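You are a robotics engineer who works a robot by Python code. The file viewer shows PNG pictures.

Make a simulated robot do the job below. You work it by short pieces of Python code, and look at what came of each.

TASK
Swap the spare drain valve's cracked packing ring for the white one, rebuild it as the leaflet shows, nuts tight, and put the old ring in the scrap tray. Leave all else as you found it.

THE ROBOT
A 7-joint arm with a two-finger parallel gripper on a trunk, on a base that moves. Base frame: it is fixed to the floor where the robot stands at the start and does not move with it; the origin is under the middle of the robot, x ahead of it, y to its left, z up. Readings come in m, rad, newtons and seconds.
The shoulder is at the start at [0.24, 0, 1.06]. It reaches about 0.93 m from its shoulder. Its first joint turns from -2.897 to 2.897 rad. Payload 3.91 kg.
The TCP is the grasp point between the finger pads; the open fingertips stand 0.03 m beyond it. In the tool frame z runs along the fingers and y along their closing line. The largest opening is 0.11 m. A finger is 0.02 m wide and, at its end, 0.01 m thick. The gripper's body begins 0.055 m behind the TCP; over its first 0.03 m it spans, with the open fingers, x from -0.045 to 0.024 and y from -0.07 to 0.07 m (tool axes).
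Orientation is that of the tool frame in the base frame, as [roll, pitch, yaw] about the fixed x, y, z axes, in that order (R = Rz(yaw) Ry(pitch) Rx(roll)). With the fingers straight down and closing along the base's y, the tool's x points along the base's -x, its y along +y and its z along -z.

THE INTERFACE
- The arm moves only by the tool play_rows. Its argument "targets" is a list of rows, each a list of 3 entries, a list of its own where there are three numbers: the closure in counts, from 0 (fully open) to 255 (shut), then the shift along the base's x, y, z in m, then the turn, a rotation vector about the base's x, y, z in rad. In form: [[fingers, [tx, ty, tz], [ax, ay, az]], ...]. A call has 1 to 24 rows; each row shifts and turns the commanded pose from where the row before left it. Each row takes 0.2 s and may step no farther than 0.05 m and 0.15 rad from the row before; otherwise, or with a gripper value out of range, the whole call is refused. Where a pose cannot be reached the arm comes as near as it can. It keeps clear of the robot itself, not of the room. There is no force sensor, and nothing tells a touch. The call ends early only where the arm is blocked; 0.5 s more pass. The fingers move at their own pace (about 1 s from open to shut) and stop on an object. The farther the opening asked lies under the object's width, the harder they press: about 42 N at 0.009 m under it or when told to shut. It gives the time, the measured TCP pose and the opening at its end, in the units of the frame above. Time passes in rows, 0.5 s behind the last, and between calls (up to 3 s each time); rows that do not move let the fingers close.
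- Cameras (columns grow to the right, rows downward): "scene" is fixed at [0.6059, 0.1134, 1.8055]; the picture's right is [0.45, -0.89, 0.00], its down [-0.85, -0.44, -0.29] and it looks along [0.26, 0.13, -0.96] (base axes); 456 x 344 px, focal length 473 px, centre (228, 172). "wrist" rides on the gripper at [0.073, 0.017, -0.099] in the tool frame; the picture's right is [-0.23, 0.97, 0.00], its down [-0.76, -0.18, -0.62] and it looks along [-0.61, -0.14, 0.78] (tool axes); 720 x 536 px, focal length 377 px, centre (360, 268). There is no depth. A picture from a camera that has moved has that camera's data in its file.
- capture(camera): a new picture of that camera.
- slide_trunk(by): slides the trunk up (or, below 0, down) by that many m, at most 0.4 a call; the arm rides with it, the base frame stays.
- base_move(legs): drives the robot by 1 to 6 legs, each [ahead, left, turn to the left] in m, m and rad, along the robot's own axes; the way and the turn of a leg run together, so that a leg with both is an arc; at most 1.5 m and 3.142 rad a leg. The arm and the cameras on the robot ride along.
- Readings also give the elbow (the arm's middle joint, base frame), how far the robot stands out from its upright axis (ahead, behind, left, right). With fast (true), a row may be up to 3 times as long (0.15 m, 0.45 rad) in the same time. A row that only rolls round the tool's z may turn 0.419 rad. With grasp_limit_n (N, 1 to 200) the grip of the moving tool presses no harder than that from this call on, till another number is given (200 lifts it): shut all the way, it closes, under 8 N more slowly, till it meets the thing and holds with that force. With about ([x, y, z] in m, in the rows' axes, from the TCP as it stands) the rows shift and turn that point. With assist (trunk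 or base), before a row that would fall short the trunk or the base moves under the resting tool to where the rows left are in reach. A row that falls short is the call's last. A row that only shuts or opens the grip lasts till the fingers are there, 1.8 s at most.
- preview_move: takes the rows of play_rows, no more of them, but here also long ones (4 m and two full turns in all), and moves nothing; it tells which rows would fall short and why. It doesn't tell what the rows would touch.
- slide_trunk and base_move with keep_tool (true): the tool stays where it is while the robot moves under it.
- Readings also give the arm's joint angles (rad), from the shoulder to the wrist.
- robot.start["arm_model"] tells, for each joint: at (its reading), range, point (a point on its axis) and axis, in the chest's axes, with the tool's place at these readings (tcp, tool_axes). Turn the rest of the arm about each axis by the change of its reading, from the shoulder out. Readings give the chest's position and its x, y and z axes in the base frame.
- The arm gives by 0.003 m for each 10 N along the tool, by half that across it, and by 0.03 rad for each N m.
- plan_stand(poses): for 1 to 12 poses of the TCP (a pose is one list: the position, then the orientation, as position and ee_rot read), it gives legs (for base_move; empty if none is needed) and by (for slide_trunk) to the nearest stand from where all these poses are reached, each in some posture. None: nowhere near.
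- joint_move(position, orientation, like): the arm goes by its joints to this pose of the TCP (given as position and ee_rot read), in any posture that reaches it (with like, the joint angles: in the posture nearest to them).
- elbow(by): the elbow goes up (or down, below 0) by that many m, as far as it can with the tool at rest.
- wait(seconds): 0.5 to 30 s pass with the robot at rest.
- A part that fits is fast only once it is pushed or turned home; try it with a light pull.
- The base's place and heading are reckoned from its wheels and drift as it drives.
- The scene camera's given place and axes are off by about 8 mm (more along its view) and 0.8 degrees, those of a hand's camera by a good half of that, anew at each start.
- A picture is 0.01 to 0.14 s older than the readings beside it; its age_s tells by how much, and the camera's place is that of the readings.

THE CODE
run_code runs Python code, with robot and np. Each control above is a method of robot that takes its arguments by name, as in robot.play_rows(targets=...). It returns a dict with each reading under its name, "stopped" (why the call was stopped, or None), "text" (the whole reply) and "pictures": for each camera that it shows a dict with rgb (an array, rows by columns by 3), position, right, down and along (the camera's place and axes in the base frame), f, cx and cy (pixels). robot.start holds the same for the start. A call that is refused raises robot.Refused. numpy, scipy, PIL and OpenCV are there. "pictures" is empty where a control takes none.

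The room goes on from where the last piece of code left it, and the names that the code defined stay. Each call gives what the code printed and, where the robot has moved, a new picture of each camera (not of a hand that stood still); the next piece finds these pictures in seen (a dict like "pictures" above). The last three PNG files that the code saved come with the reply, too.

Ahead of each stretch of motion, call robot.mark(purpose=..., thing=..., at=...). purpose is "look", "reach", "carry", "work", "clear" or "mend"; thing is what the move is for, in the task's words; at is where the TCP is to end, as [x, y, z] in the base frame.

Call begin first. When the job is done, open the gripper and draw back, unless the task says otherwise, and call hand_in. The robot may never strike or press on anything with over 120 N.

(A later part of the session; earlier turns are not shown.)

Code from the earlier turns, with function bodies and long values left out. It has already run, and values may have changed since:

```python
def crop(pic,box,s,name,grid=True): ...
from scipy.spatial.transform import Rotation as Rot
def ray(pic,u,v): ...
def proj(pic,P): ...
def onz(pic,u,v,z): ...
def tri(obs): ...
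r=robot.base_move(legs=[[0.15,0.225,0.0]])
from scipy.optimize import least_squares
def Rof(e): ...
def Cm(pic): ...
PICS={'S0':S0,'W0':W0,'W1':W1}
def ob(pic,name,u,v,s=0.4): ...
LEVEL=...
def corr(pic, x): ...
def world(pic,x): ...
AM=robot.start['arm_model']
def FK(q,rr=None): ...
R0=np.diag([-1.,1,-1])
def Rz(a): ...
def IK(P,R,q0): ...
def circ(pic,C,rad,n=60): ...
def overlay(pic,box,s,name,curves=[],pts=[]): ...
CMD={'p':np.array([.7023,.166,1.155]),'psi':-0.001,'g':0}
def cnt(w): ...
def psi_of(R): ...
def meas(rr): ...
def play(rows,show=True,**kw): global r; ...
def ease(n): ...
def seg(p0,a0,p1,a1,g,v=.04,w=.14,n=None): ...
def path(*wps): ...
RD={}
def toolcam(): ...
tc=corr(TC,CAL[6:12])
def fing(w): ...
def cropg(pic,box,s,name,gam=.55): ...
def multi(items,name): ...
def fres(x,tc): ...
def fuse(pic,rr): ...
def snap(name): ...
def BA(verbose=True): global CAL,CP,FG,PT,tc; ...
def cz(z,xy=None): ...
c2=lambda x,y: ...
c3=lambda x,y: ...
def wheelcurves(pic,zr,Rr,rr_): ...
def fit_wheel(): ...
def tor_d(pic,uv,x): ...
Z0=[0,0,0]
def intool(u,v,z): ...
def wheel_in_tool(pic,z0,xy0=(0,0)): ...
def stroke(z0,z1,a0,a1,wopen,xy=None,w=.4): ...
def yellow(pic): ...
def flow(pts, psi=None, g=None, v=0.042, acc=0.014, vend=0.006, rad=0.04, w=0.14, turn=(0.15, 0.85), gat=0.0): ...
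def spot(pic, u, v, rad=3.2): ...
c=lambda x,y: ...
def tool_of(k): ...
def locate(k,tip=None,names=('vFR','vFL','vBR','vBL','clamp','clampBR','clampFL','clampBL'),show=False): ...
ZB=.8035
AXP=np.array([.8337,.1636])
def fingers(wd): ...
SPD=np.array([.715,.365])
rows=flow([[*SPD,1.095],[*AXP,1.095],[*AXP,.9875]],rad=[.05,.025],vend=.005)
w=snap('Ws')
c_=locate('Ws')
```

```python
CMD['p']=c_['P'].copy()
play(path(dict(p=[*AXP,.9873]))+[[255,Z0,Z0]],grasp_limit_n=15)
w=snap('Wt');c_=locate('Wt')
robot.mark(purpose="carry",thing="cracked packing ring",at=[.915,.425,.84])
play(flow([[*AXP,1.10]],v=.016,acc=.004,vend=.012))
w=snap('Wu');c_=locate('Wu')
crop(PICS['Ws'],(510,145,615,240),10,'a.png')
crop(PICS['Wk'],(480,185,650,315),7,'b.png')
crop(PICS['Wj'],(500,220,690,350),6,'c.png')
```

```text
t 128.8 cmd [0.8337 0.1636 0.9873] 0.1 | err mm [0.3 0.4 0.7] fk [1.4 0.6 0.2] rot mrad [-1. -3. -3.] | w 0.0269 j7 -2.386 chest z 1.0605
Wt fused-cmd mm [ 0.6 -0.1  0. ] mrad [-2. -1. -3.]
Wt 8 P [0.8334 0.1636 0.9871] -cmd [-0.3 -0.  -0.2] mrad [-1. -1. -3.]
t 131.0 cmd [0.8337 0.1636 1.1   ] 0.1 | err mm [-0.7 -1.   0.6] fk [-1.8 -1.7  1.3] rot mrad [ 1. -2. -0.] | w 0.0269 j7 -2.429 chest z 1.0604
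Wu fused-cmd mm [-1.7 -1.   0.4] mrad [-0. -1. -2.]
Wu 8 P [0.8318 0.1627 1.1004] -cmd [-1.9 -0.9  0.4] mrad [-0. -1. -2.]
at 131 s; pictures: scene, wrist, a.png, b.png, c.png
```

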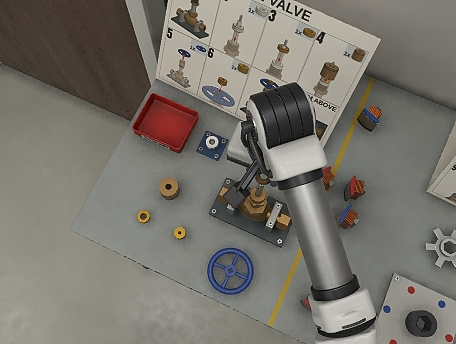

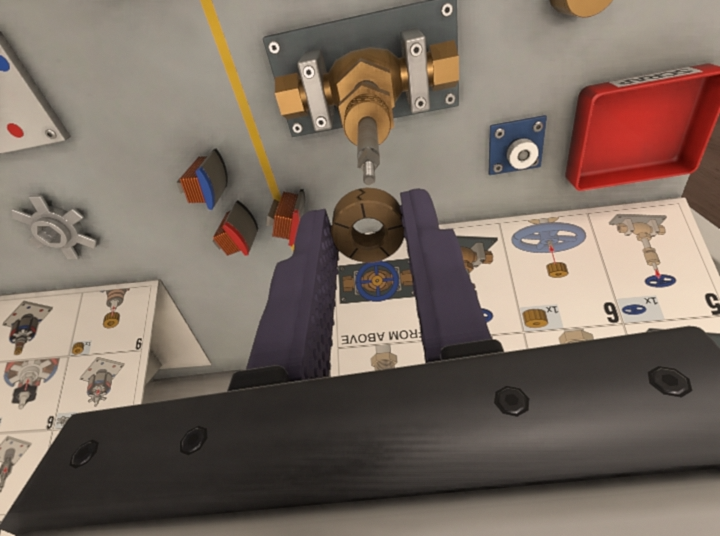

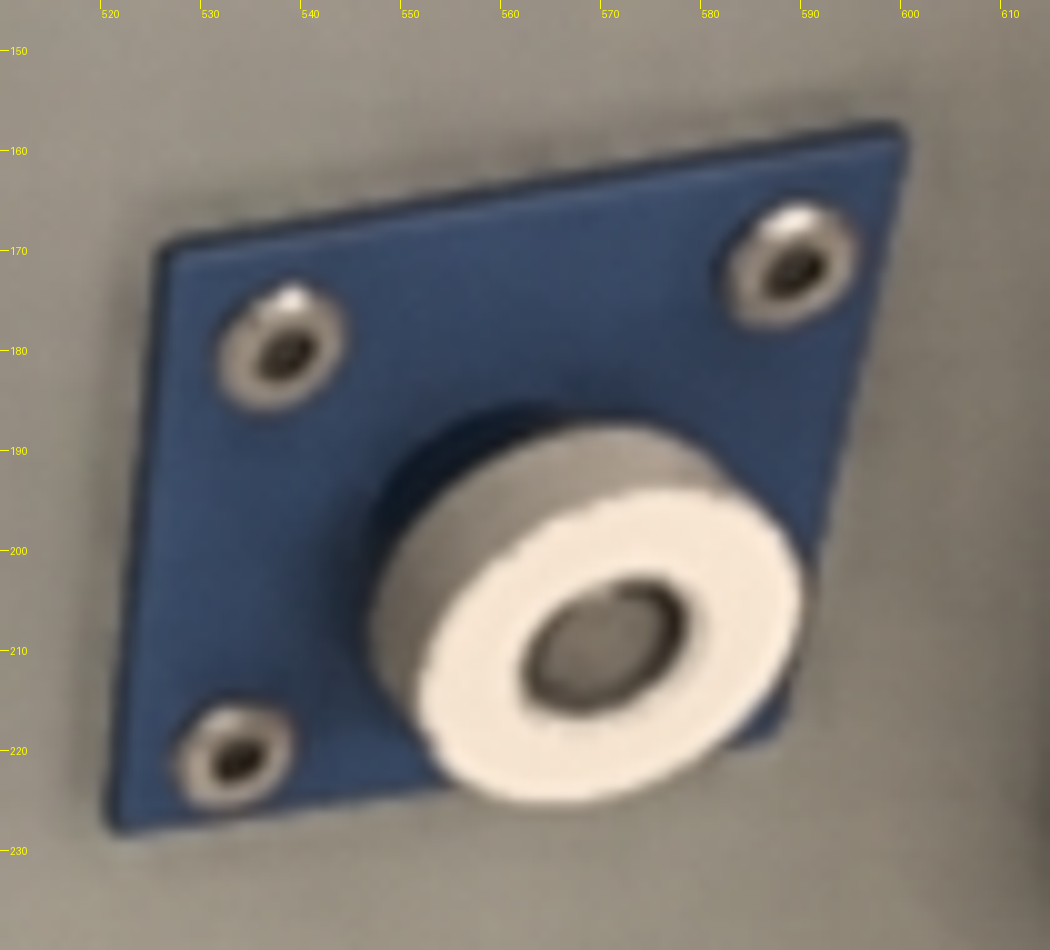

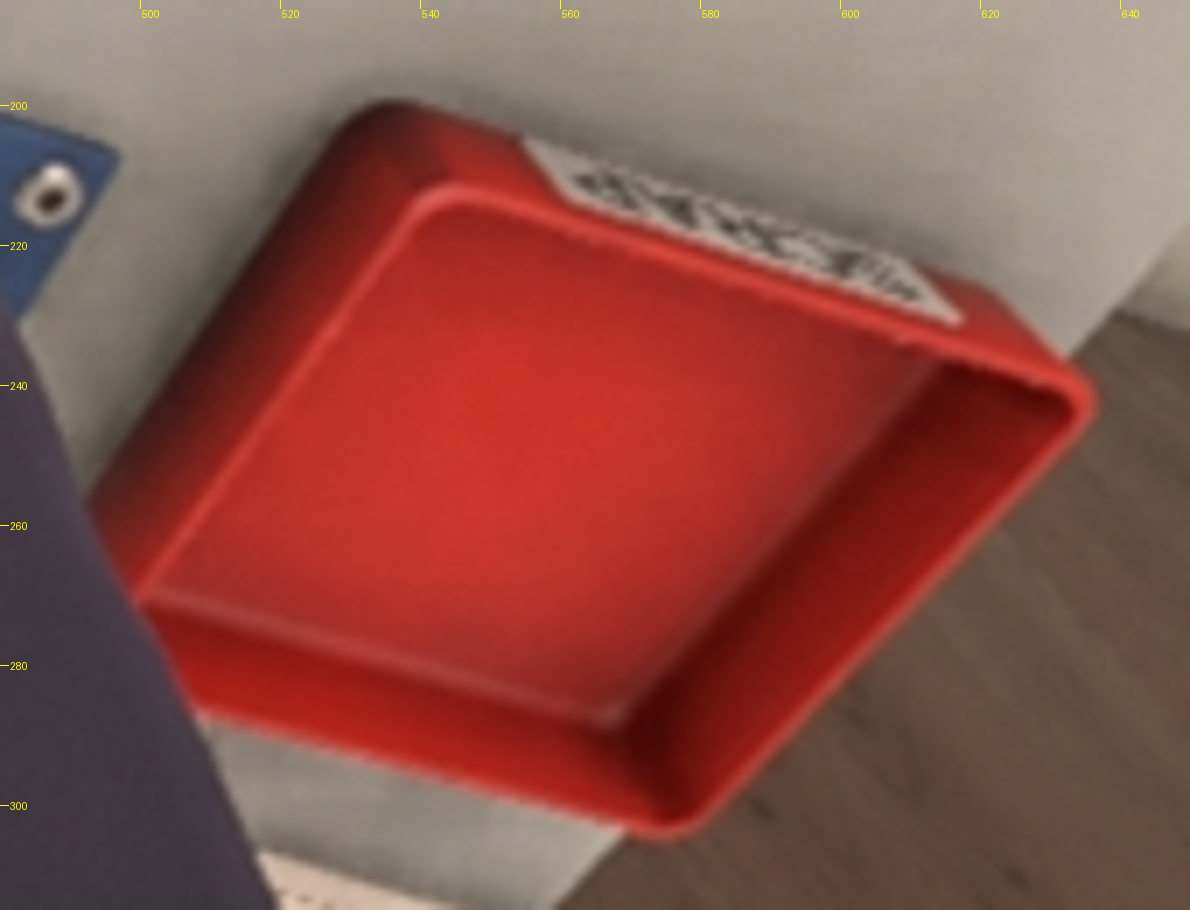

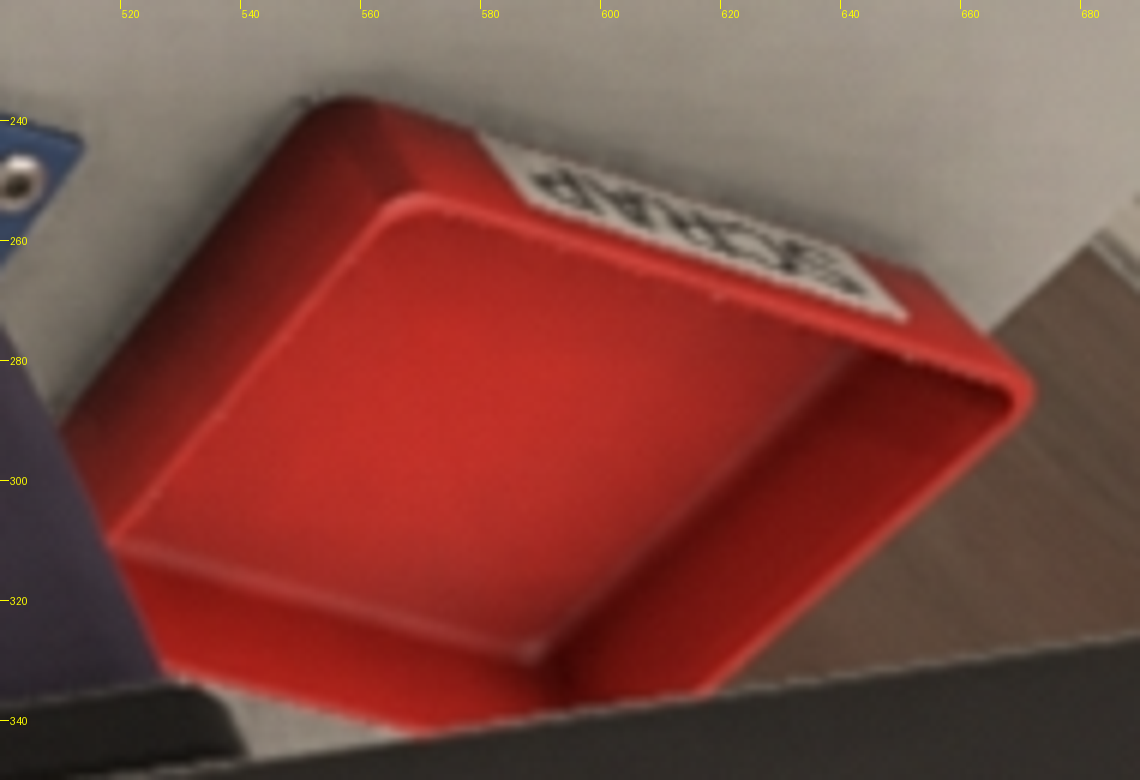

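```python
cu=c_;ck=locate('Wk');cj=locate('Wj');cs_=locate('Ws');ch=CP['Wh']
a=lambda x,y:(480+x/7,185+y/7);b=lambda x,y:(500+x/6,220+y/6)
print('rim FL',tri([(ck,*a(1088,398)),(cj,*b(1026,395)),(CP['S0'],133.5,128)]))
print('rim FR',tri([(ck,*a(440,195)),(cj,*b(405,203)),(CP['S0'],180,150.5)]))
print('floor BL',tri([(ck,*a(612,718)),(cj,*b(535,655)),(CP['S0'],155,99)]))
print('rim BL',onz(ck,*a(672,832),.833),'BR',onz(cu,580,187,.833))
print('ring',tri([(cs_,510+608/10,145+646/10),(ch,290+602/6,100+1025/6),(CP['W4'],270+531/6,130+814/6),(locate('Wi'),300+466/5,150+755/5)]))
RG=PT['ring']
print('leaflet',onz(cu,685,198,ZB),PT['leafc'])
# leaflet lean: right edge from scene picture, assumed at constant y along the bench
o,d=ray(CP['S0'],381,39);t=(.103-o[1])/d[1];print('top right corner',o+t*d)
print('leaf pt',tri([(CP['W3'],150,298),(cu,421,312)]))
overlay(cs_,(510,145,615,240),10,'a.png',[circ(cs_,RG,.0135),circ(cs_,RG-[0,0,.01],.0135),circ(cs_,RG,.0065)])
def arm_pts(q):
    R=np.eye(3);t=np.zeros(3);out=[]
    for i in range(7):
        a_=np.array(AM['axis'][i]);a_=a_/np.linalg.norm(a_);pp=np.array(AM['point'][i]);out.append(t+R@pp)
        Ri=Rot.from_rotvec(a_*(q[i]-AM['at'][i])).as_matrix();t=t+R@(pp-Ri@pp);R=R@Ri
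    return np.array(r['chest position'])+np.array(out)
def segd(P,A,B): 
    t=np.clip((P-A)@(B-A)/((B-A)@(B-A)),0,1);return np.linalg.norm(P-A-t*(B-A))
def follow(q,pts,psi=.1):
    p0=FK(q)[0]
    for P in pts:
        for t in np.linspace(0,1,8)[1:]: q=IK(p0+(np.array(P)-p0)*t,Rz(psi)@R0,q)
        p0=np.array(P);A=arm_pts(q);print(P,np.round(q,2),'elbow',A[3],'forearm to stem tip',round(segd(PT['tip'],A[3],A[5]),3))
    return q
q=np.array(r['joint angles']);print(q,r['elbow'])
follow(q,[[.92,.42,1.1],[.92,.42,.836],[.926,.313,.90],[.926,.313,.848]])
```

```text
Wk 7 P [0.8338 0.162  1.0604] -cmd [ 0.5 -1.4  0.4] mrad [ 2.  2. -5.]
Wj 7 P [0.8328 0.163  0.9962] -cmd [-0.9 -0.9 -0.8] mrad [-0.  4.  8.]
Ws 8 P [0.8349 0.165  0.9869] -cmd [ 1.2  1.4 -0.6] mrad [-1. -1. -3.]
rim FL (array([0.8713, 0.4801, 0.8345]), array([0.001 , 0.0007, 0.0016]))
rim FR (array([0.8736, 0.3626, 0.8402]), array([0.0009, 0.0006, 0.0004]))
floor BL (array([0.9633, 0.4839, 0.8083]), array([0.0009, 0.001 , 0.0018]))
rim BL [0.9657 0.486  0.833 ] BR [0.9679 0.3751 0.833 ]
Wi 5 P [0.8332 0.1626 0.9944] -cmd [-0.5 -1.3  0.9] mrad [-1.  3.  5.]
ring (array([0.9267, 0.3134, 0.8281]), array([0.0001, 0.    , 0.0002, 0.0002]))
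leaflet [1.0161 0.5158 0.8035] [1.0136 0.091  0.8055]
top right corner [0.9119 0.103  1.3976]
leaf pt (array([1.0278, 0.1894, 0.9534]), array([0.0135, 0.0135]))
[ 1.093  1.899 -1.18   1.777 -1.154  1.861 -2.429] [0.5746, -0.0603, 1.1869]
[0.92, 0.42, 1.1] [ 0.35  1.98 -1.42  1.3  -1.21  1.81 -2.22] elbow [0.711  0.1426 1.2074] forearm to stem tip 0.209
[0.92, 0.42, 0.836] [ 0.4   1.65 -1.7   1.54 -1.49  1.45 -2.12] elbow [0.7345 0.1136 1.0831] forearm to stem tip 0.07
[0.926, 0.313, 0.9] [ 0.65  1.73 -1.61  1.63 -1.41  1.52 -2.27] elbow [0.6952 0.0361 1.1168] forearm to stem tip 0.08
[0.926, 0.313, 0.848] [ 0.64  1.67 -1.68  1.64 -1.48  1.46 -2.26] elbow [0.6986 0.0357 1.091 ] forearm to stem tip 0.043
at 131 s; pictures: a.png
```

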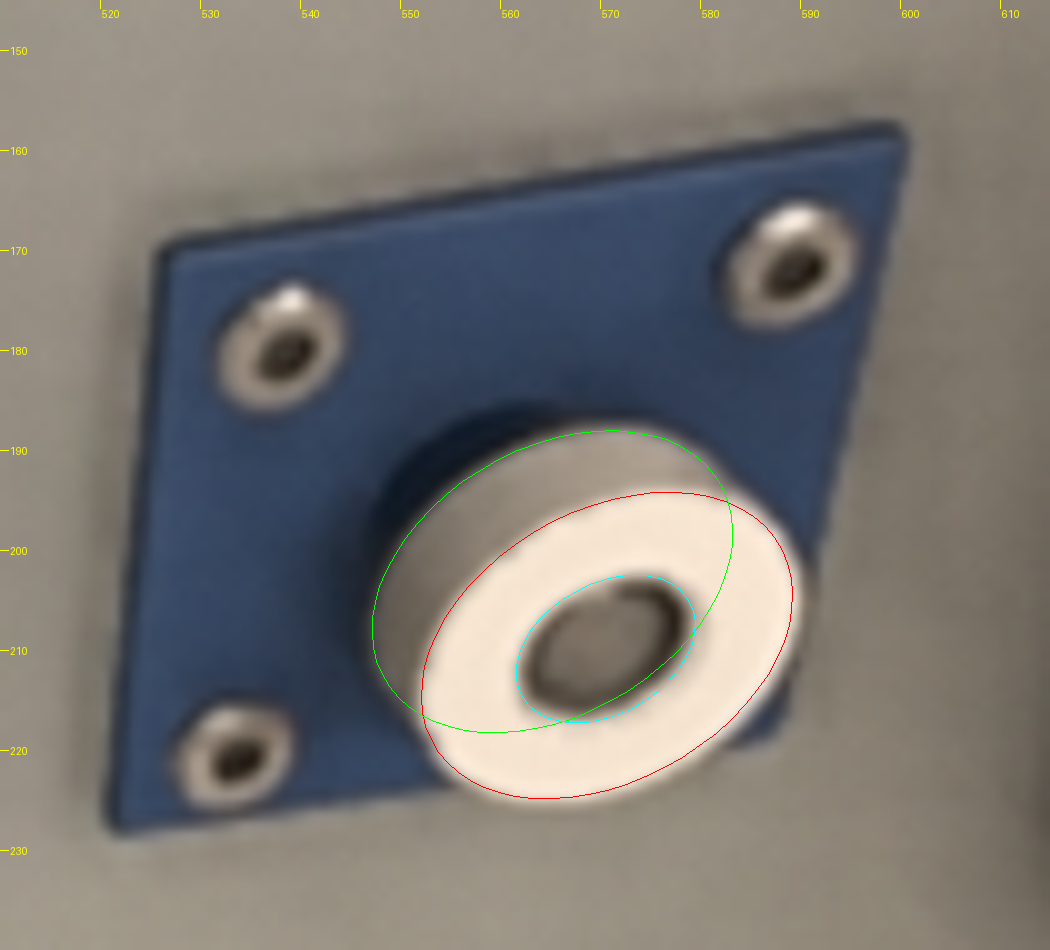

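```python
print(tri([(CP['W3'],160.3,201),(cu,377,280),(CP['W4'],149,215),(ch,181,256),(cs_,378.7,357.6)]))
print(tri([(CP['W3'],149.5,298.5),(CP['W4'],133,318),(CP['S0'],294.5,86.5)]))
for k in('Wb','Wf','Wl','Wr','Ws','Wu'): print(k,RD[k][1]['position'],RD[k][1]['elbow'],RD[k][1]['joint angles'])
def with_elbow(q,dz):
    P,R=FK(q);z=arm_pts(q)[3][2]+dz
    def f(x):
        p_,R_=FK(x);return np.r_[(p_-P)*1000,Rot.from_matrix(R_@R.T).as_rotvec()*300,(arm_pts(x)[3][2]-z)*1000]
    return least_squares(f,q).x
q2=with_elbow(q,.07);print(q2)
follow(q2,[[.92,.42,1.1],[.92,.42,.836],[.926,.313,.90],[.926,.313,.848]])
print('trunk +0.1')
rs=dict(r);r=dict(r);r['chest position']=list(np.array(r['chest position'])+[0,0,.1])
q3=IK(CMD['p'],Rz(.1)@R0,q);print(q3,arm_pts(q3)[3])
follow(q3,[[.92,.42,1.1],[.92,.42,.836],[.926,.313,.90],[.926,.313,.848]])
q4=with_elbow(q3,.1);print(q4)
follow(q4,[[.92,.42,1.1],[.92,.42,.836],[.926,.313,.90],[.926,.313,.848]])
r=rs
```

```text
(array([1.0441, 0.15  , 0.8623]), array([0.0006, 0.0007, 0.0001, 0.0006, 0.0003]))
(array([1.081 , 0.2015, 0.9262]), array([0.0013, 0.0011, 0.0003]))
Wb [0.7214, 0.2809, 0.8327] [0.6164, -0.0613, 1.1018] [0.997, 1.703, -1.691, 2.372, -1.564, 1.393, -2.382]
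Wf [0.7, 0.1488, 0.8299] [0.4754, -0.1308, 1.0681] [1.436, 1.607, -1.66, 2.423, -1.613, 1.487, -2.34]
Wl [0.7905, 0.3445, 0.8484] [0.6757, 0.0041, 1.107] [0.745, 1.716, -1.676, 2.103, -1.496, 1.407, -2.398]
Wr [0.7157, 0.3664, 0.8305] [0.6817, 0.0171, 1.1162] [0.714, 1.74, -1.721, 2.307, -1.546, 1.347, -1.663]
Ws [0.8364, 0.1641, 0.9869] [0.5753, -0.0808, 1.1319] [1.115, 1.747, -1.344, 1.934, -1.325, 1.716, -2.384]
Wu [0.833, 0.1626, 1.1006] [0.5746, -0.0603, 1.1869] [1.093, 1.899, -1.18, 1.777, -1.154, 1.861, -2.429]
[ 1.1755  2.1336 -1.3455  1.7769 -0.9748  1.6456 -2.5502]
[0.92, 0.42, 1.1] [ 0.36  2.13 -1.63  1.3  -1.01  1.67 -2.29] elbow [0.6887 0.1484 1.2509] forearm to stem tip 0.25
[0.92, 0.42, 0.836] [ 0.36  1.82 -1.89  1.54 -1.29  1.27 -2.15] elbow [0.7306 0.1293 1.1398] forearm to stem tip 0.103
[0.926, 0.313, 0.9] [ 0.62  1.93 -1.8   1.63 -1.22  1.33 -2.32] elbow [0.6873 0.0526 1.178 ] forearm to stem tip 0.109
[0.926, 0.313, 0.848] [ 0.6   1.86 -1.87  1.64 -1.29  1.26 -2.3 ] elbow [0.6964 0.0532 1.1527] forearm to stem tip 0.072
trunk +0.1
[ 1.1177  1.7688 -1.3261  1.9222 -1.2976  1.7269 -2.3938] [ 0.5747 -0.0788  1.2396]
[0.92, 0.42, 1.1] [ 0.39  1.82 -1.48  1.46 -1.33  1.69 -2.15] elbow [0.7248 0.1211 1.2535] forearm to stem tip 0.24
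[0.92, 0.42, 0.836] [ 0.38  1.48 -1.79  1.49 -1.64  1.35 -2.12] elbow [0.7353 0.121  1.122 ] forearm to stem tip 0.09
[0.926, 0.313, 0.9] [ 0.63  1.59 -1.73  1.63 -1.56  1.42 -2.26] elbow [0.7008 0.0368 1.1603] forearm to stem tip 0.099
[0.926, 0.313, 0.848] [ 0.62  1.52 -1.79  1.59 -1.63  1.35 -2.26] elbow [0.7024 0.0416 1.1333] forearm to stem tip 0.061
[ 1.1653  2.0885 -1.5371  1.9221 -1.0705  1.4276 -2.5151]
[0.92, 0.42, 1.1] [ 0.39  2.05 -1.73  1.46 -1.08  1.48 -2.23] elbow [0.7022 0.1327 1.3199] forearm to stem tip 0.293
[0.92, 0.42, 0.836] [ 0.31  1.7  -2.03  1.49 -1.39  1.13 -2.14] elbow [0.742  0.1438 1.1901] forearm to stem tip 0.132
[0.926, 0.313, 0.9] [ 0.57  1.82 -1.97  1.62 -1.32  1.17 -2.29] elbow [0.7046 0.0604 1.2367] forearm to stem tip 0.132
[0.926, 0.313, 0.848] [ 0.54  1.74 -2.04  1.59 -1.39  1.11 -2.27] elbow [0.7131 0.066  1.2073] forearm to stem tip 0.095
at 131 s; pictures: none, as the robot has not moved
```

```python
CMD['p']=cu['P'].copy()
TR=np.array([.918,.422])
robot.mark(purpose="carry",thing="cracked packing ring",at=[*TR,.8365])
play(flow([[*TR,1.085],[*TR,.95]],rad=[.08],vend=.01))
print(r['elbow'],r['joint angles'])
r=robot.elbow(by=.12);print(r['text'])
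A=arm_pts(r['joint angles']);print(segd(PT['tip'],A[3],A[5]))
follow(np.array(r['joint angles']),[[.92,.42,.836],[.926,.313,.90],[.926,.313,.848]])
```

```text
t 133.9 cmd [0.918 0.422 0.95 ] 0.1 | err mm [0.6 1.3 1.1] fk [ 2.1  1.8 -0. ] rot mrad [-0. -2. -1.] | w 0.0269 j7 -2.131 chest z 1.0581
[0.7256, 0.1181, 1.1394] [0.4, 1.794, -1.56, 1.506, -1.351, 1.595, -2.131]
time_s: 135.0
position: [0.9186, 0.4233, 0.9506]
ee_rot: [-3.141, 0.002, -3.043]
grip_width: 0.0269
joint angles: [0.316, 2.155, -2.0, 1.506, -0.925, 1.255, -2.288]
elbow: [0.6938, 0.1566, 1.2455]
trunk travel left (down, up): [-0.575, 0.107]
robot x, y, heading: [0.1484, 0.2207, -0.004]
stands out: [0.818, 0.34, 0.34, 0.34]
chest position: [0.2909, 0.2231, 1.0598]
chest axes: [[1.0, -0.0025, 0.0003], [0.0025, 1.0, -0.0002], [-0.0003, 0.0002, 1.0]]
0.2077310496752417
[0.92, 0.42, 0.836] [ 0.27  2.01 -2.13  1.54 -1.06  1.08 -2.23] elbow [0.7209 0.1611 1.1944] forearm to stem tip 0.144
[0.926, 0.313, 0.9] [ 0.54  2.13 -2.04  1.63 -0.98  1.14 -2.42] elbow [0.6763 0.0883 1.2366] forearm to stem tip 0.136
[0.926, 0.313, 0.848] [ 0.51  2.06 -2.11  1.64 -1.05  1.07 -2.39] elbow [0.691  0.0899 1.2117] forearm to stem tip 0.102
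at 135 s; pictures: scene, wrist
```

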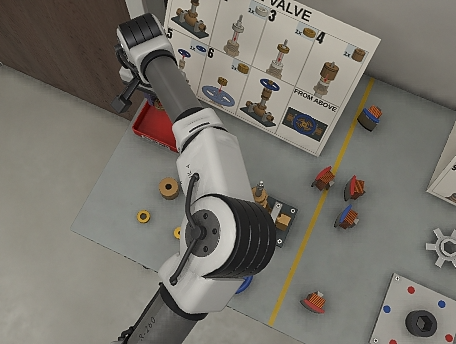

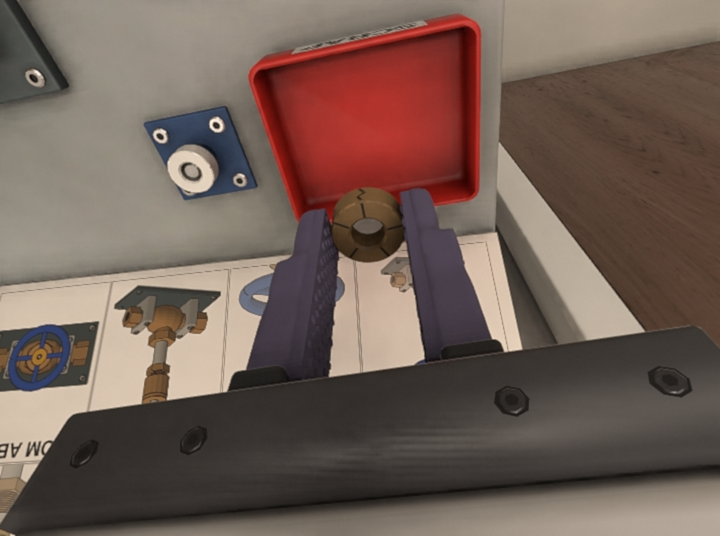

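```python
w=snap('Wv')
play(flow([[*TR,.836]],vend=.004))
print(r['elbow']);A=arm_pts(r['joint angles']);print(segd(PT['tip'],A[3],A[5]))
w=snap('Ww')
multi([(PICS[k],(310,170,430,280),6) for k in('Wv','Ww')],'a.png')
crop(PICS['Wv'],(135,95,265,210),8,'b.png')
```

```text
Wv fused-cmd mm [ 0.9  1.4 -0.1] mrad [-1. -1. -3.]
t 136.5 cmd [0.918 0.422 0.836] 0.1 | err mm [2.7 0.3 0.5] fk [2.6 0.5 1. ] rot mrad [-0. -2. -1.] | w 0.0269 j7 -2.152 chest z 1.0615
[0.7307, 0.1342, 1.1491]
0.11150349659452867
Ww fused-cmd mm [1.9 0.2 0.3] mrad [-1. -1. -2.]
at 137 s; pictures: scene, wrist, a.png, b.png
```

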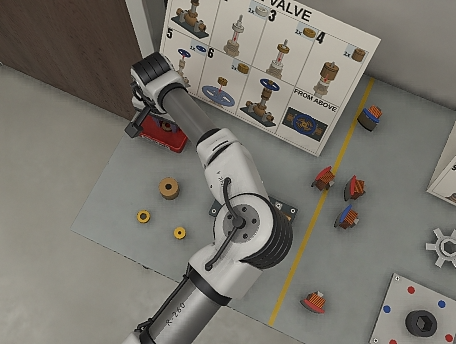

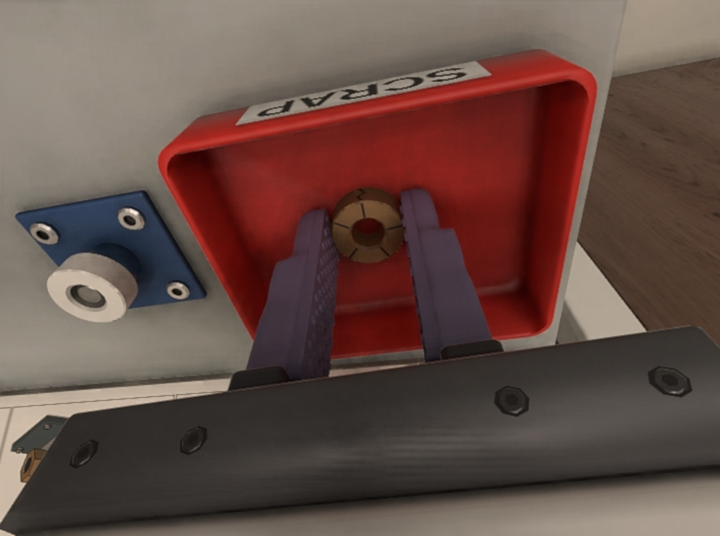

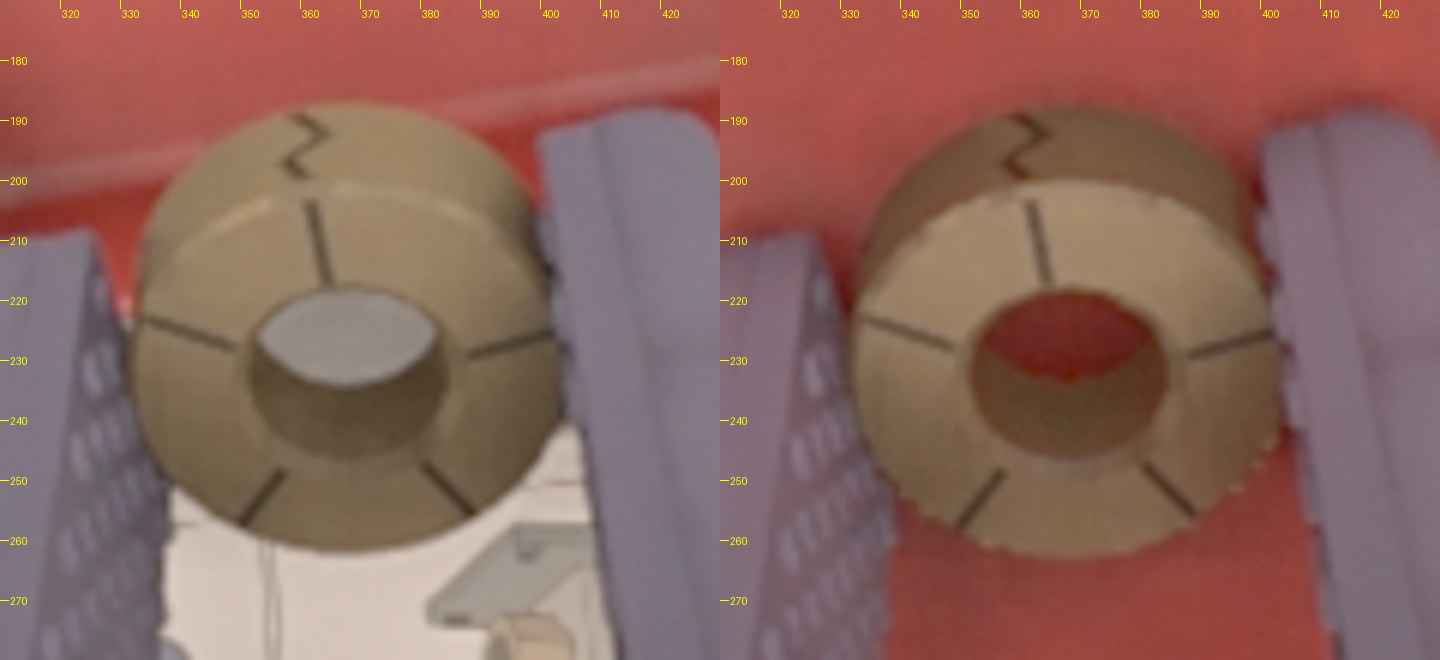

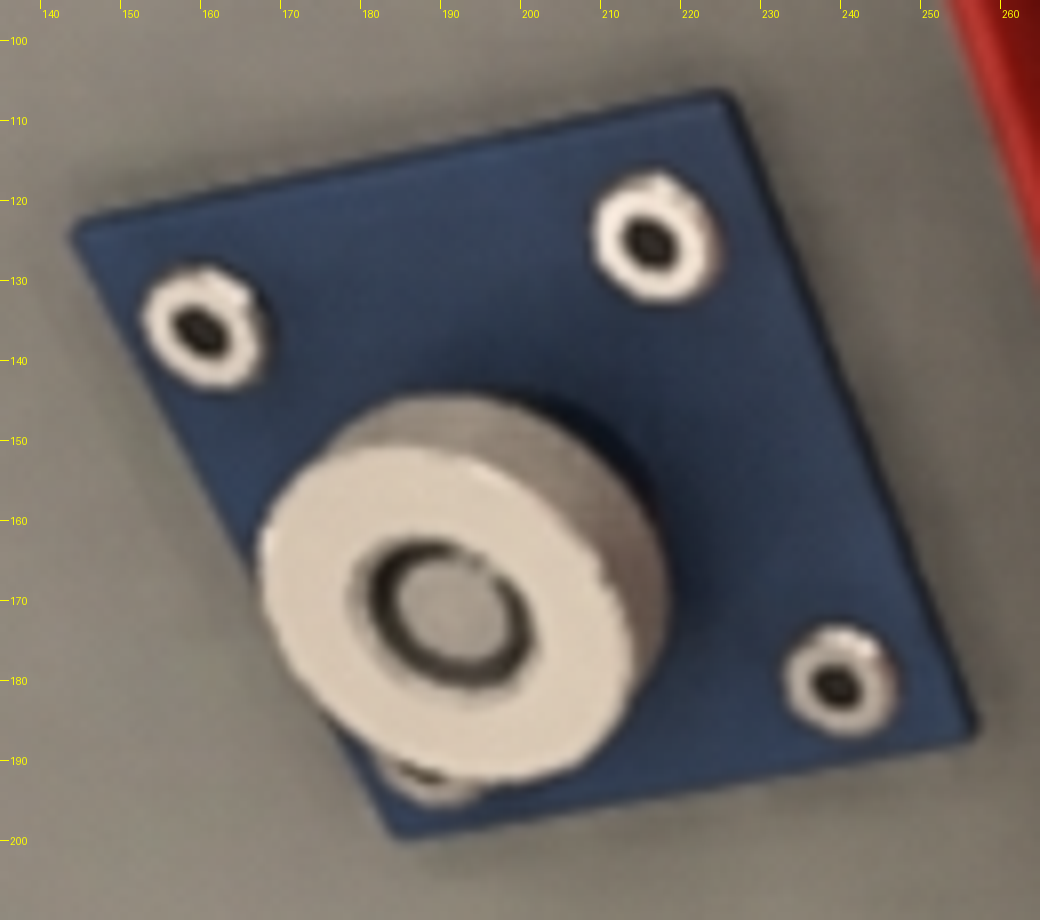

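```python
crop(PICS['Ww'],(5,175,220,335),6,'a.png')
robot.mark(purpose="clear",thing="cracked packing ring",at=[*TR,.936])
play([[cnt(.042),Z0,Z0]],show=False)
r=robot.slide_trunk(by=.1);CMD['p']=CMD['p']+[0,0,.1];print(r['text'])
w=snap('Wx');CMD['p']=w['P'].copy()
RG=np.array([.9265,.3132,.8287])
robot.mark(purpose="reach",thing="white packing ring",at=[*RG[:2],.848])
play(flow([[*RG[:2],.925],[*RG[:2],.885]],rad=[.035],vend=.008))
print(r['elbow'],r['joint angles']);A=arm_pts(r['joint angles']);print(segd(PT['tip'],A[3],A[5]))
follow(np.array(r['joint angles']),[[.926,.313,.848]])
w=snap('Wy')
overlay(w,(290,120,450,270),7,'b.png',[circ(w,RG,.0135),circ(w,RG-[0,0,.01],.0135),circ(w,RG,.0065)],[proj(w,PT[n]) for n in('blueFR','blueFL','blueBR')])
```

```text
time_s: 139.1
position: [0.9195, 0.4234, 0.9358]
ee_rot: [-3.141, 0.002, -3.043]
grip_width: 0.0416
joint angles: [0.349, 1.848, -1.922, 1.541, -1.267, 1.243, -2.15]
elbow: [0.7306, 0.1334, 1.2471]
trunk travel left (down, up): [-0.675, 0.007]
robot x, y, heading: [0.1484, 0.2207, -0.004]
stands out: [0.818, 0.34, 0.34, 0.34]
chest position: [0.2911, 0.222, 1.1592]
chest axes: [[1.0, -0.0025, -0.0003], [0.0025, 1.0, 0.0], [0.0003, 0.0, 1.0]]
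Wx fused-cmd mm [ 1.4  0.5 -0.9] mrad [-1. -0. -2.]
t 141.0 cmd [0.9265 0.3132 0.885 ] 0.1 | err mm [ 1.3 -0.9  1.3] fk [ 1.  -1.1  1.1] rot mrad [-0. -2. -1.] | w 0.0416 j7 -2.279 chest z 1.1593
[0.7056, 0.0592, 1.2264] [0.564, 1.796, -1.977, 1.618, -1.349, 1.164, -2.279]
0.12041605566909708
[0.926, 0.313, 0.848] [ 0.54  1.74 -2.02  1.6  -1.4   1.12 -2.27] elbow [0.7131 0.0642 1.2044] forearm to stem tip 0.094
Wy fused-cmd mm [ 1.  -1.   1.2] mrad [-1. -2. -2.]
at 141 s; pictures: scene, wrist, a.png, b.png
```

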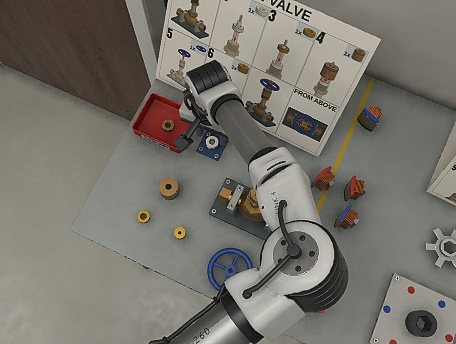

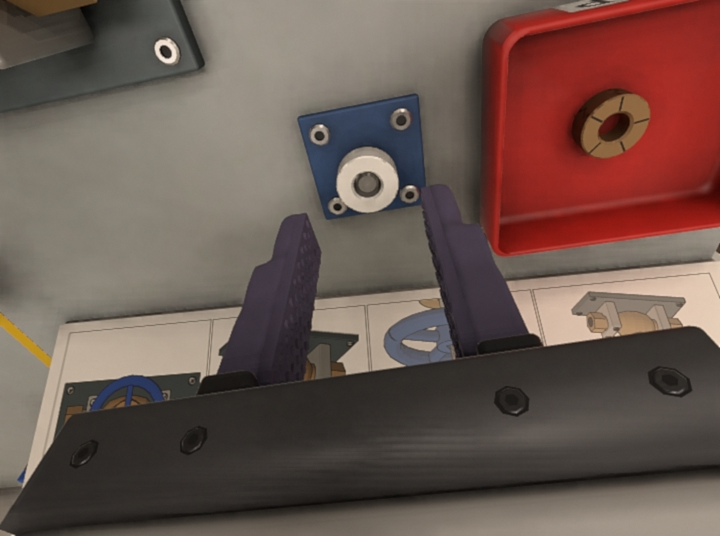

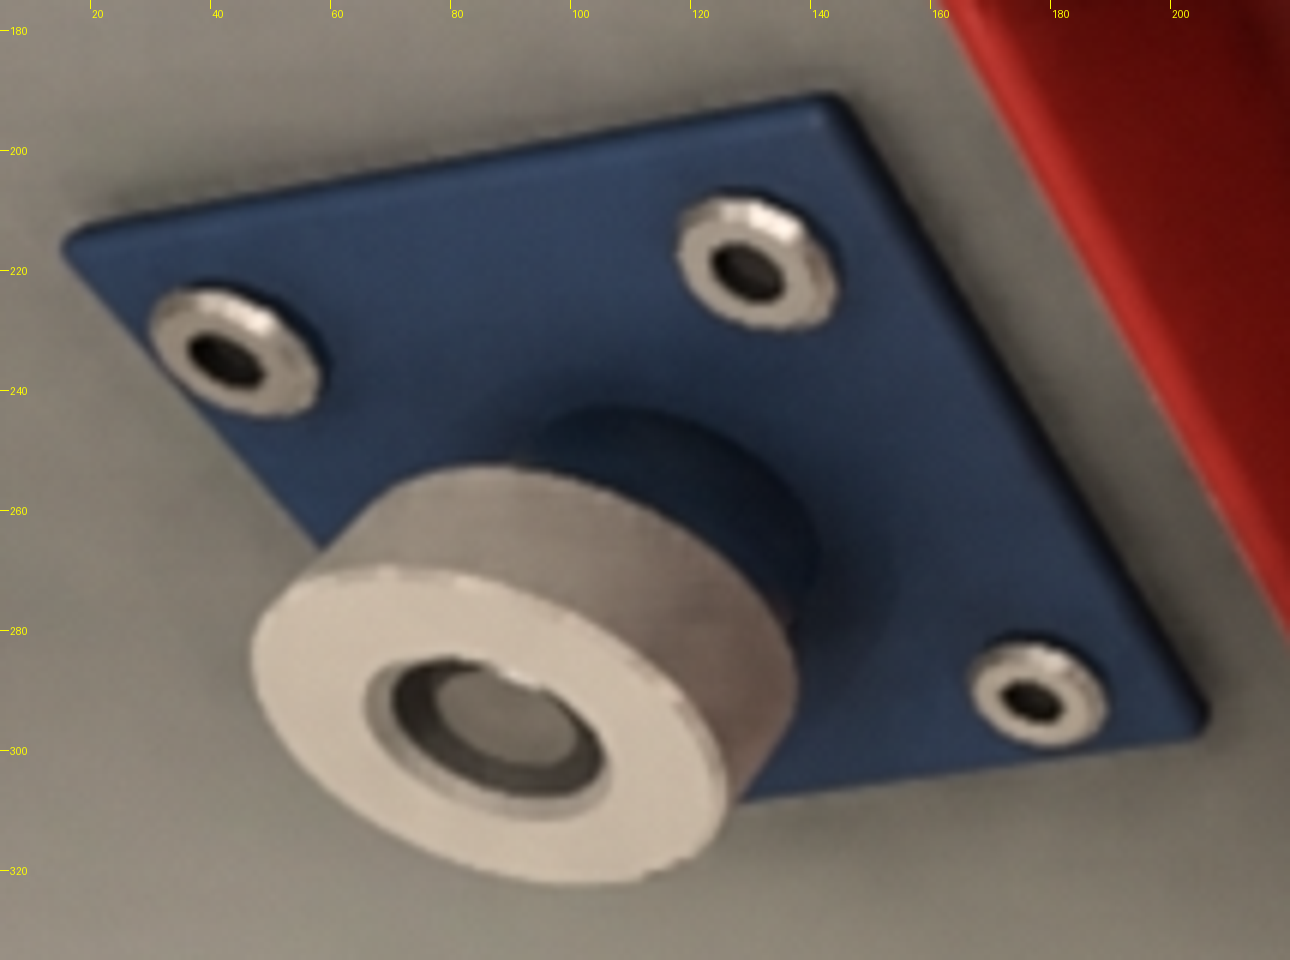

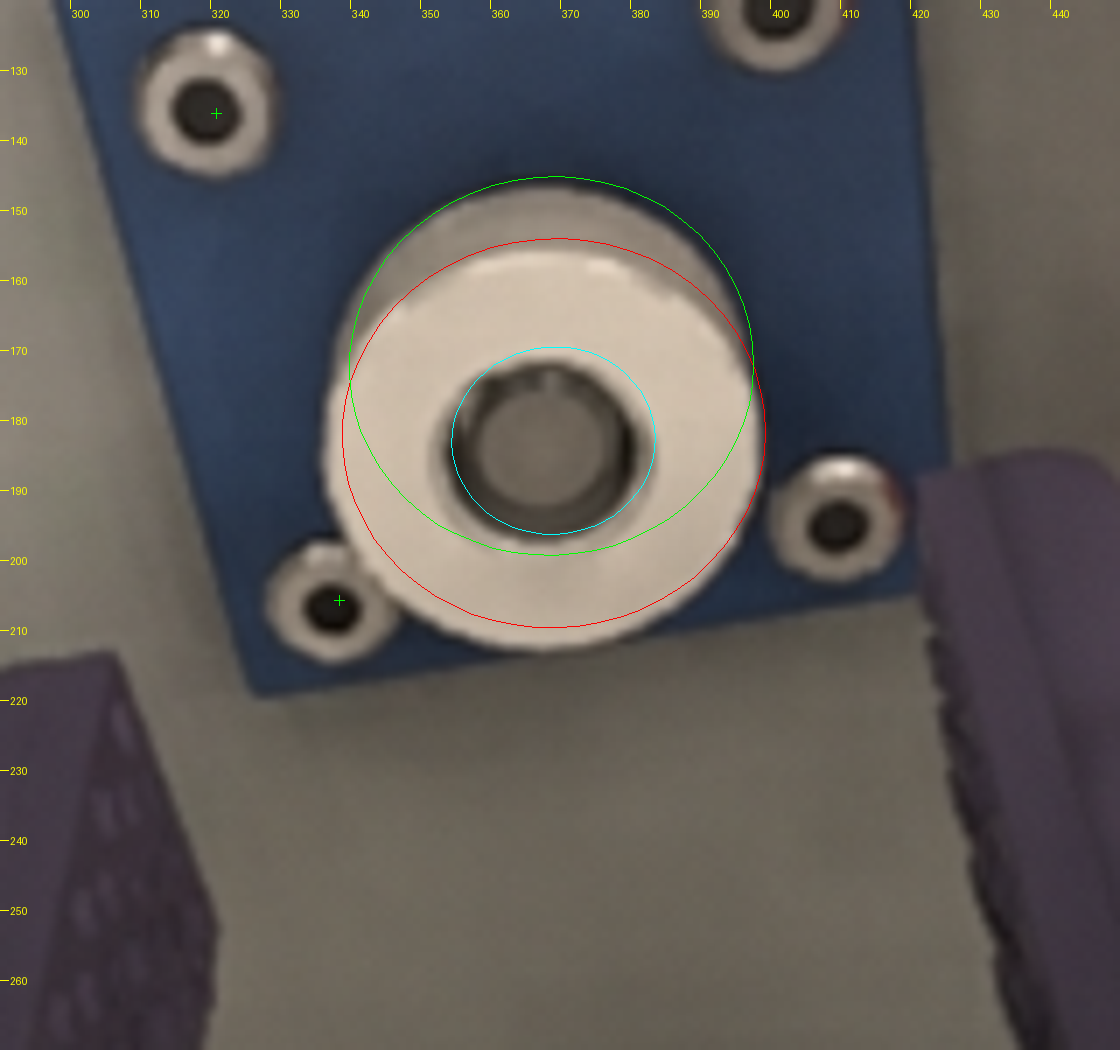

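```python
c=lambda x,y:(290+x/7,120+y/7)
ob('Wy','ring',*c(541,451));ob('Wy','blueFR',*c(207,111));ob('Wy','blueBR',*c(332,608));ob('Wy','blueBL',*c(838,526));ob('Wy','blueFL',*spot(w,400.5,121,6));ob('Wy','vBL',*spot(w,165.5,52,6))
c=lambda x,y:(5+x/6,175+y/6)
ob('Ww','ring',*c(492,732),.7);ob('Ww','blueFR',*c(226,362));ob('Ww','blueFL',*c(748,272));ob('Ww','blueBL',*c(1031,702))
c=lambda x,y:(135+x/8,95+y/8)
ob('Wv','ring',*c(445,618),.5);ob('Wv','blueFR',*c(201,332));ob('Wv','blueFL',*c(650,243));ob('Wv','blueBL',*c(837,686));ob('Wv','vBL',*spot(PICS['Wv'],34,78,5))
c=lambda x,y:(510+x/10,145+y/10)
ob('Ws','ring',*c(608,646));ob('Ws','blueFR',*c(287,356));ob('Ws','blueFL',*c(795,271));ob('Ws','blueBR',*c(236,762))
for n in('vFR','vFL','vBR','vBL','clamp','clampBR','clampFL','clampBL'): ob('Ws',n,*spot(cs_,*proj(cs_,PT[n]),4))
LEVEL[3].append('blueBL')
BA()
for k in('Wy','Ww','Wv','Ws'):
    P,R=tool_of(k);print(k,P,np.round((P-RD[k][0]['p'])*1000,1),np.round(Rot.from_matrix(R@(Rz(RD[k][0]['psi'])@R0).T).as_rotvec()*1000))
RG=PT['ring'];w=CP['Ww']
overlay(w,(35,235,155,335),9,'a.png',[circ(w,RG,.0135),circ(w,RG-[0,0,.01],.0135),circ(w,RG,.0065)])
```

```text
cost 54.04760275728153 n 241
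wrist [-0.0022 -0.0028 -0.0004 -0.0033 -0.0058  0.0022] [0.0002 0.0015 0.0019 0.0012 0.001  0.0009] 
finger [0.0001 0.     0.0261 0.0098 0.0007]
blueBL [0.9449 0.3328 0.8096] [0.0004 0.0003 0.0025]
blueBR [0.9467 0.2948 0.8096] [0.0004 0.0003 0.0025]
blueFL [0.907  0.3311 0.8096] [0.0003 0.0003 0.0025]
blueFR [0.9089 0.2931 0.8096] [0.0003 0.0003 0.0025]
clamp [0.8159 0.1196 0.8651] [0.0003 0.0003 0.0025]
clampBL [0.8518 0.2074 0.8652] [0.0003 0.0003 0.0025]
clampBR [0.8558 0.1215 0.8652] [0.0003 0.0003 0.0025]
clampFL [0.8118 0.2057 0.865 ] [0.0003 0.0003 0.0025]
corner [0.6186 0.4949 0.8003] [0.002  0.0034 0.0042]
leafc [1.0135 0.0908 0.806 ] [0.0037 0.0006 0.0062]
nut [0.8338 0.1635 1.0337] [0.0003 0.0002 0.0024]
ring [0.9266 0.3129 0.8291] [0.0004 0.0003 0.0025]
tip [0.8338 0.1635 1.0352] [0.0003 0.0002 0.0024]
vBL [0.8662 0.241  0.8157] [0.0003 0.0003 0.0024]
vBR [0.8734 0.0893 0.8156] [0.0003 0.0003 0.0025]
vFL [0.7942 0.2377 0.8155] [0.0003 0.0003 0.0024]
vFR [0.8014 0.0859 0.8156] [0.0003 0.0003 0.0025]
big W0 clamp [1.0056 0.7275]
big Wd blueFR [ 1.4572 -1.0609]
big We blueFR [-0.3763 -1.6381]
Wy [0.9273 0.3128 0.886 ] [ 0.8 -0.4  1. ] [-1. -1. -2.]
Ww [0.92   0.4221 0.8363] [2.  0.1 0.3] [-1. -1. -2.]
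Wv [0.919  0.4233 0.95  ] [1.  1.3 0. ] [-1. -1. -3.]
Ws [0.8351 0.1647 0.987 ] [ 1.4  1.1 -0.5] [-0. -1. -3.]
at 141 s; pictures: a.png
```

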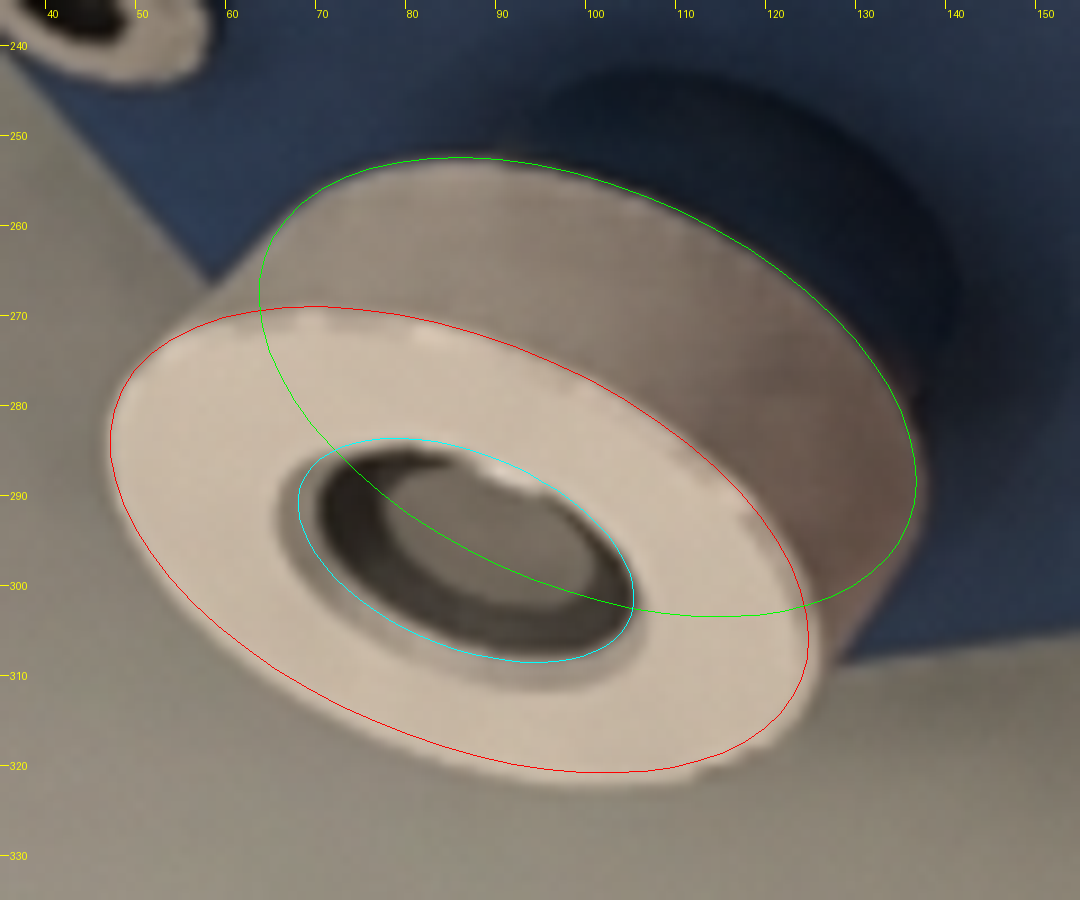

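```python
CMD['p']=tool_of('Wy')[0].copy();AXP=PT['tip'][:2].copy()
play(path(dict(p=[.9268,.3129,.8483],v=.014))+[[255,Z0,Z0]],grasp_limit_n=15)
w=snap('Wz');print(r['elbow'])
q=dict(tc);q['rgb']=w['rgb']
overlay(q,(310,170,430,280),9,'a.png',[circ(tc,[0,0,.019],.0135),circ(tc,[0,0,.029],.0135),circ(tc,[0,0,.019],.007)])
```

```text
t 143.9 cmd [0.9268 0.3129 0.8483] 0.1 | err mm [-1.7  1.3 -0.9] fk [-0.5  0.4 -0.3] rot mrad [ 2.  0. -1.] | w 0.0268 j7 -2.267 chest z 1.1592
Wz fused-cmd mm [-1.   1.1 -0.5] mrad [-1.  0. -2.]
[0.7149, 0.0631, 1.2046]
at 144 s; pictures: scene, wrist, a.png
```

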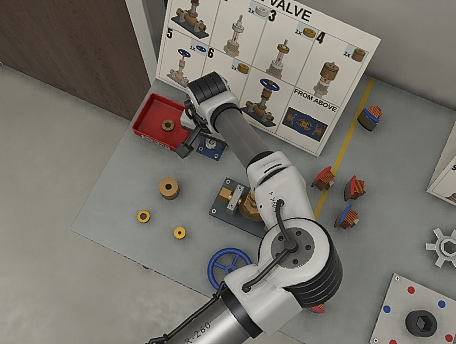

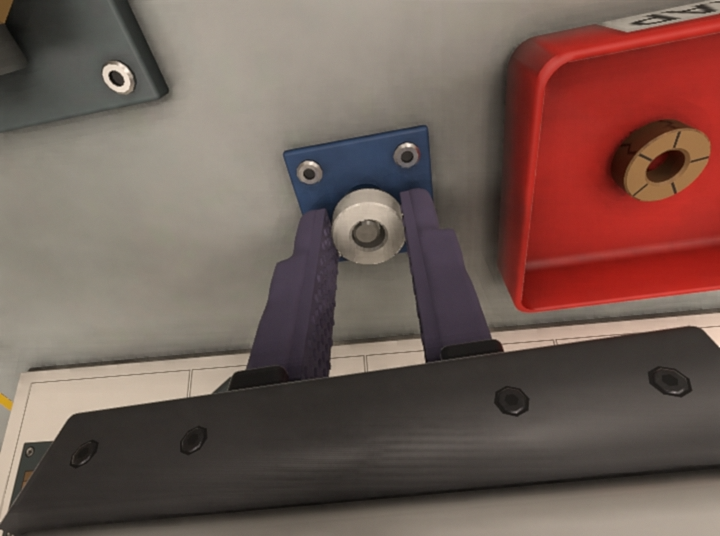

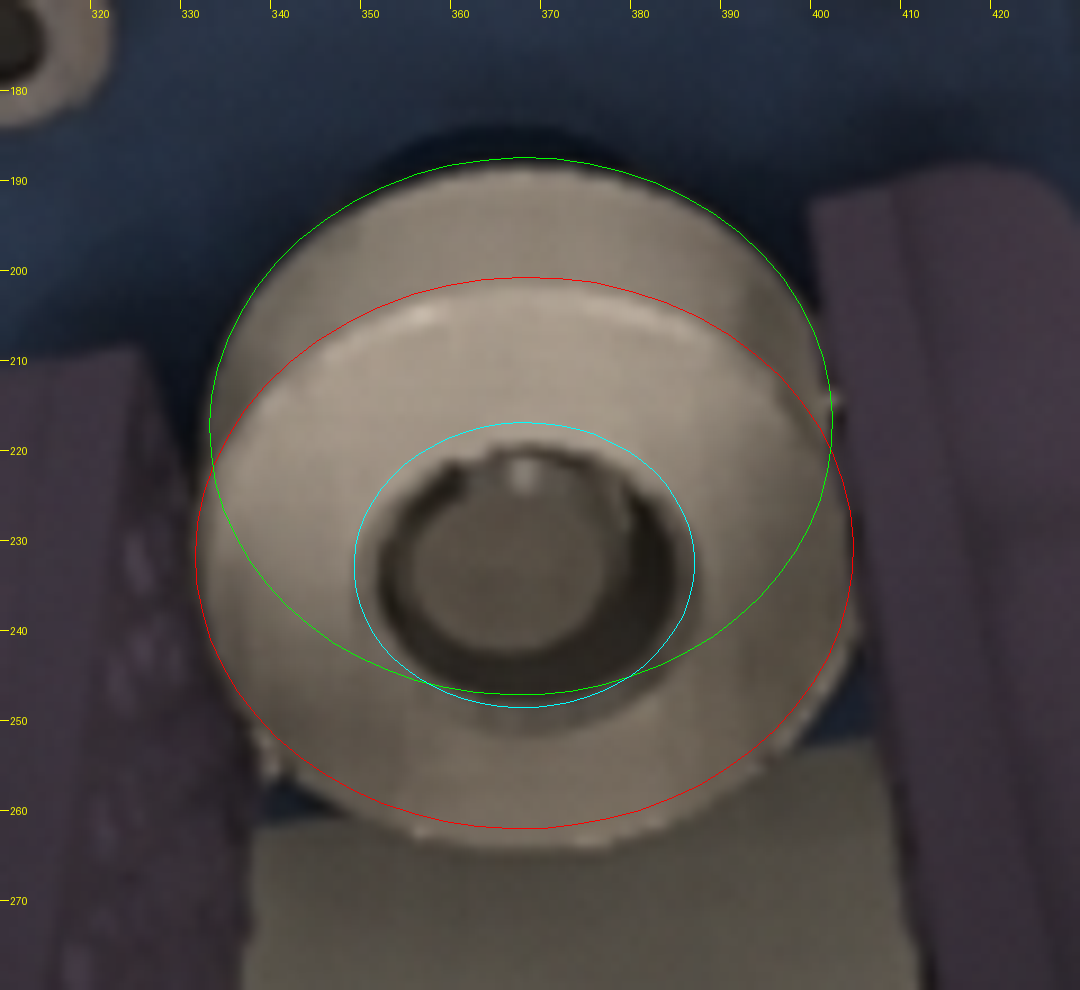

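```python
robot.mark(purpose="carry",thing="white packing ring",at=[*AXP,.987])
p0=CMD['p'].copy()
rows=flow([[*p0[:2],1.10],[*AXP,1.10],[*AXP,1.052]],rad=[.05,.025],vend=.005);print(len(rows))
play(rows)
w=snap('WA');c_=locate('WA')
q=dict(tc);q['rgb']=w['rgb']
overlay(q,(310,150,430,280),9,'a.png',[circ(tc,[-.0005,0,.0185],.0135),circ(tc,[-.0005,0,.0285],.0135),circ(tc,[-.0005,0,.0185],.007)],[proj(c_,PT['tip'])])
```

```text
14
t 147.1 cmd [0.8338 0.1635 1.052 ] 0.1 | err mm [-0.6  1.  -1. ] fk [-0.3 -0.   0.7] rot mrad [ 2.  0. -1.] | w 0.0268 j7 -2.4 chest z 1.1618
WA fused-cmd mm [-0.5  0.5 -0.3] mrad [-0. -0. -2.]
WA 8 P [0.8328 0.1642 1.0518] -cmd [-1.   0.7 -0.2] mrad [-0.  0. -2.]
at 147 s; pictures: scene, wrist, a.png
```

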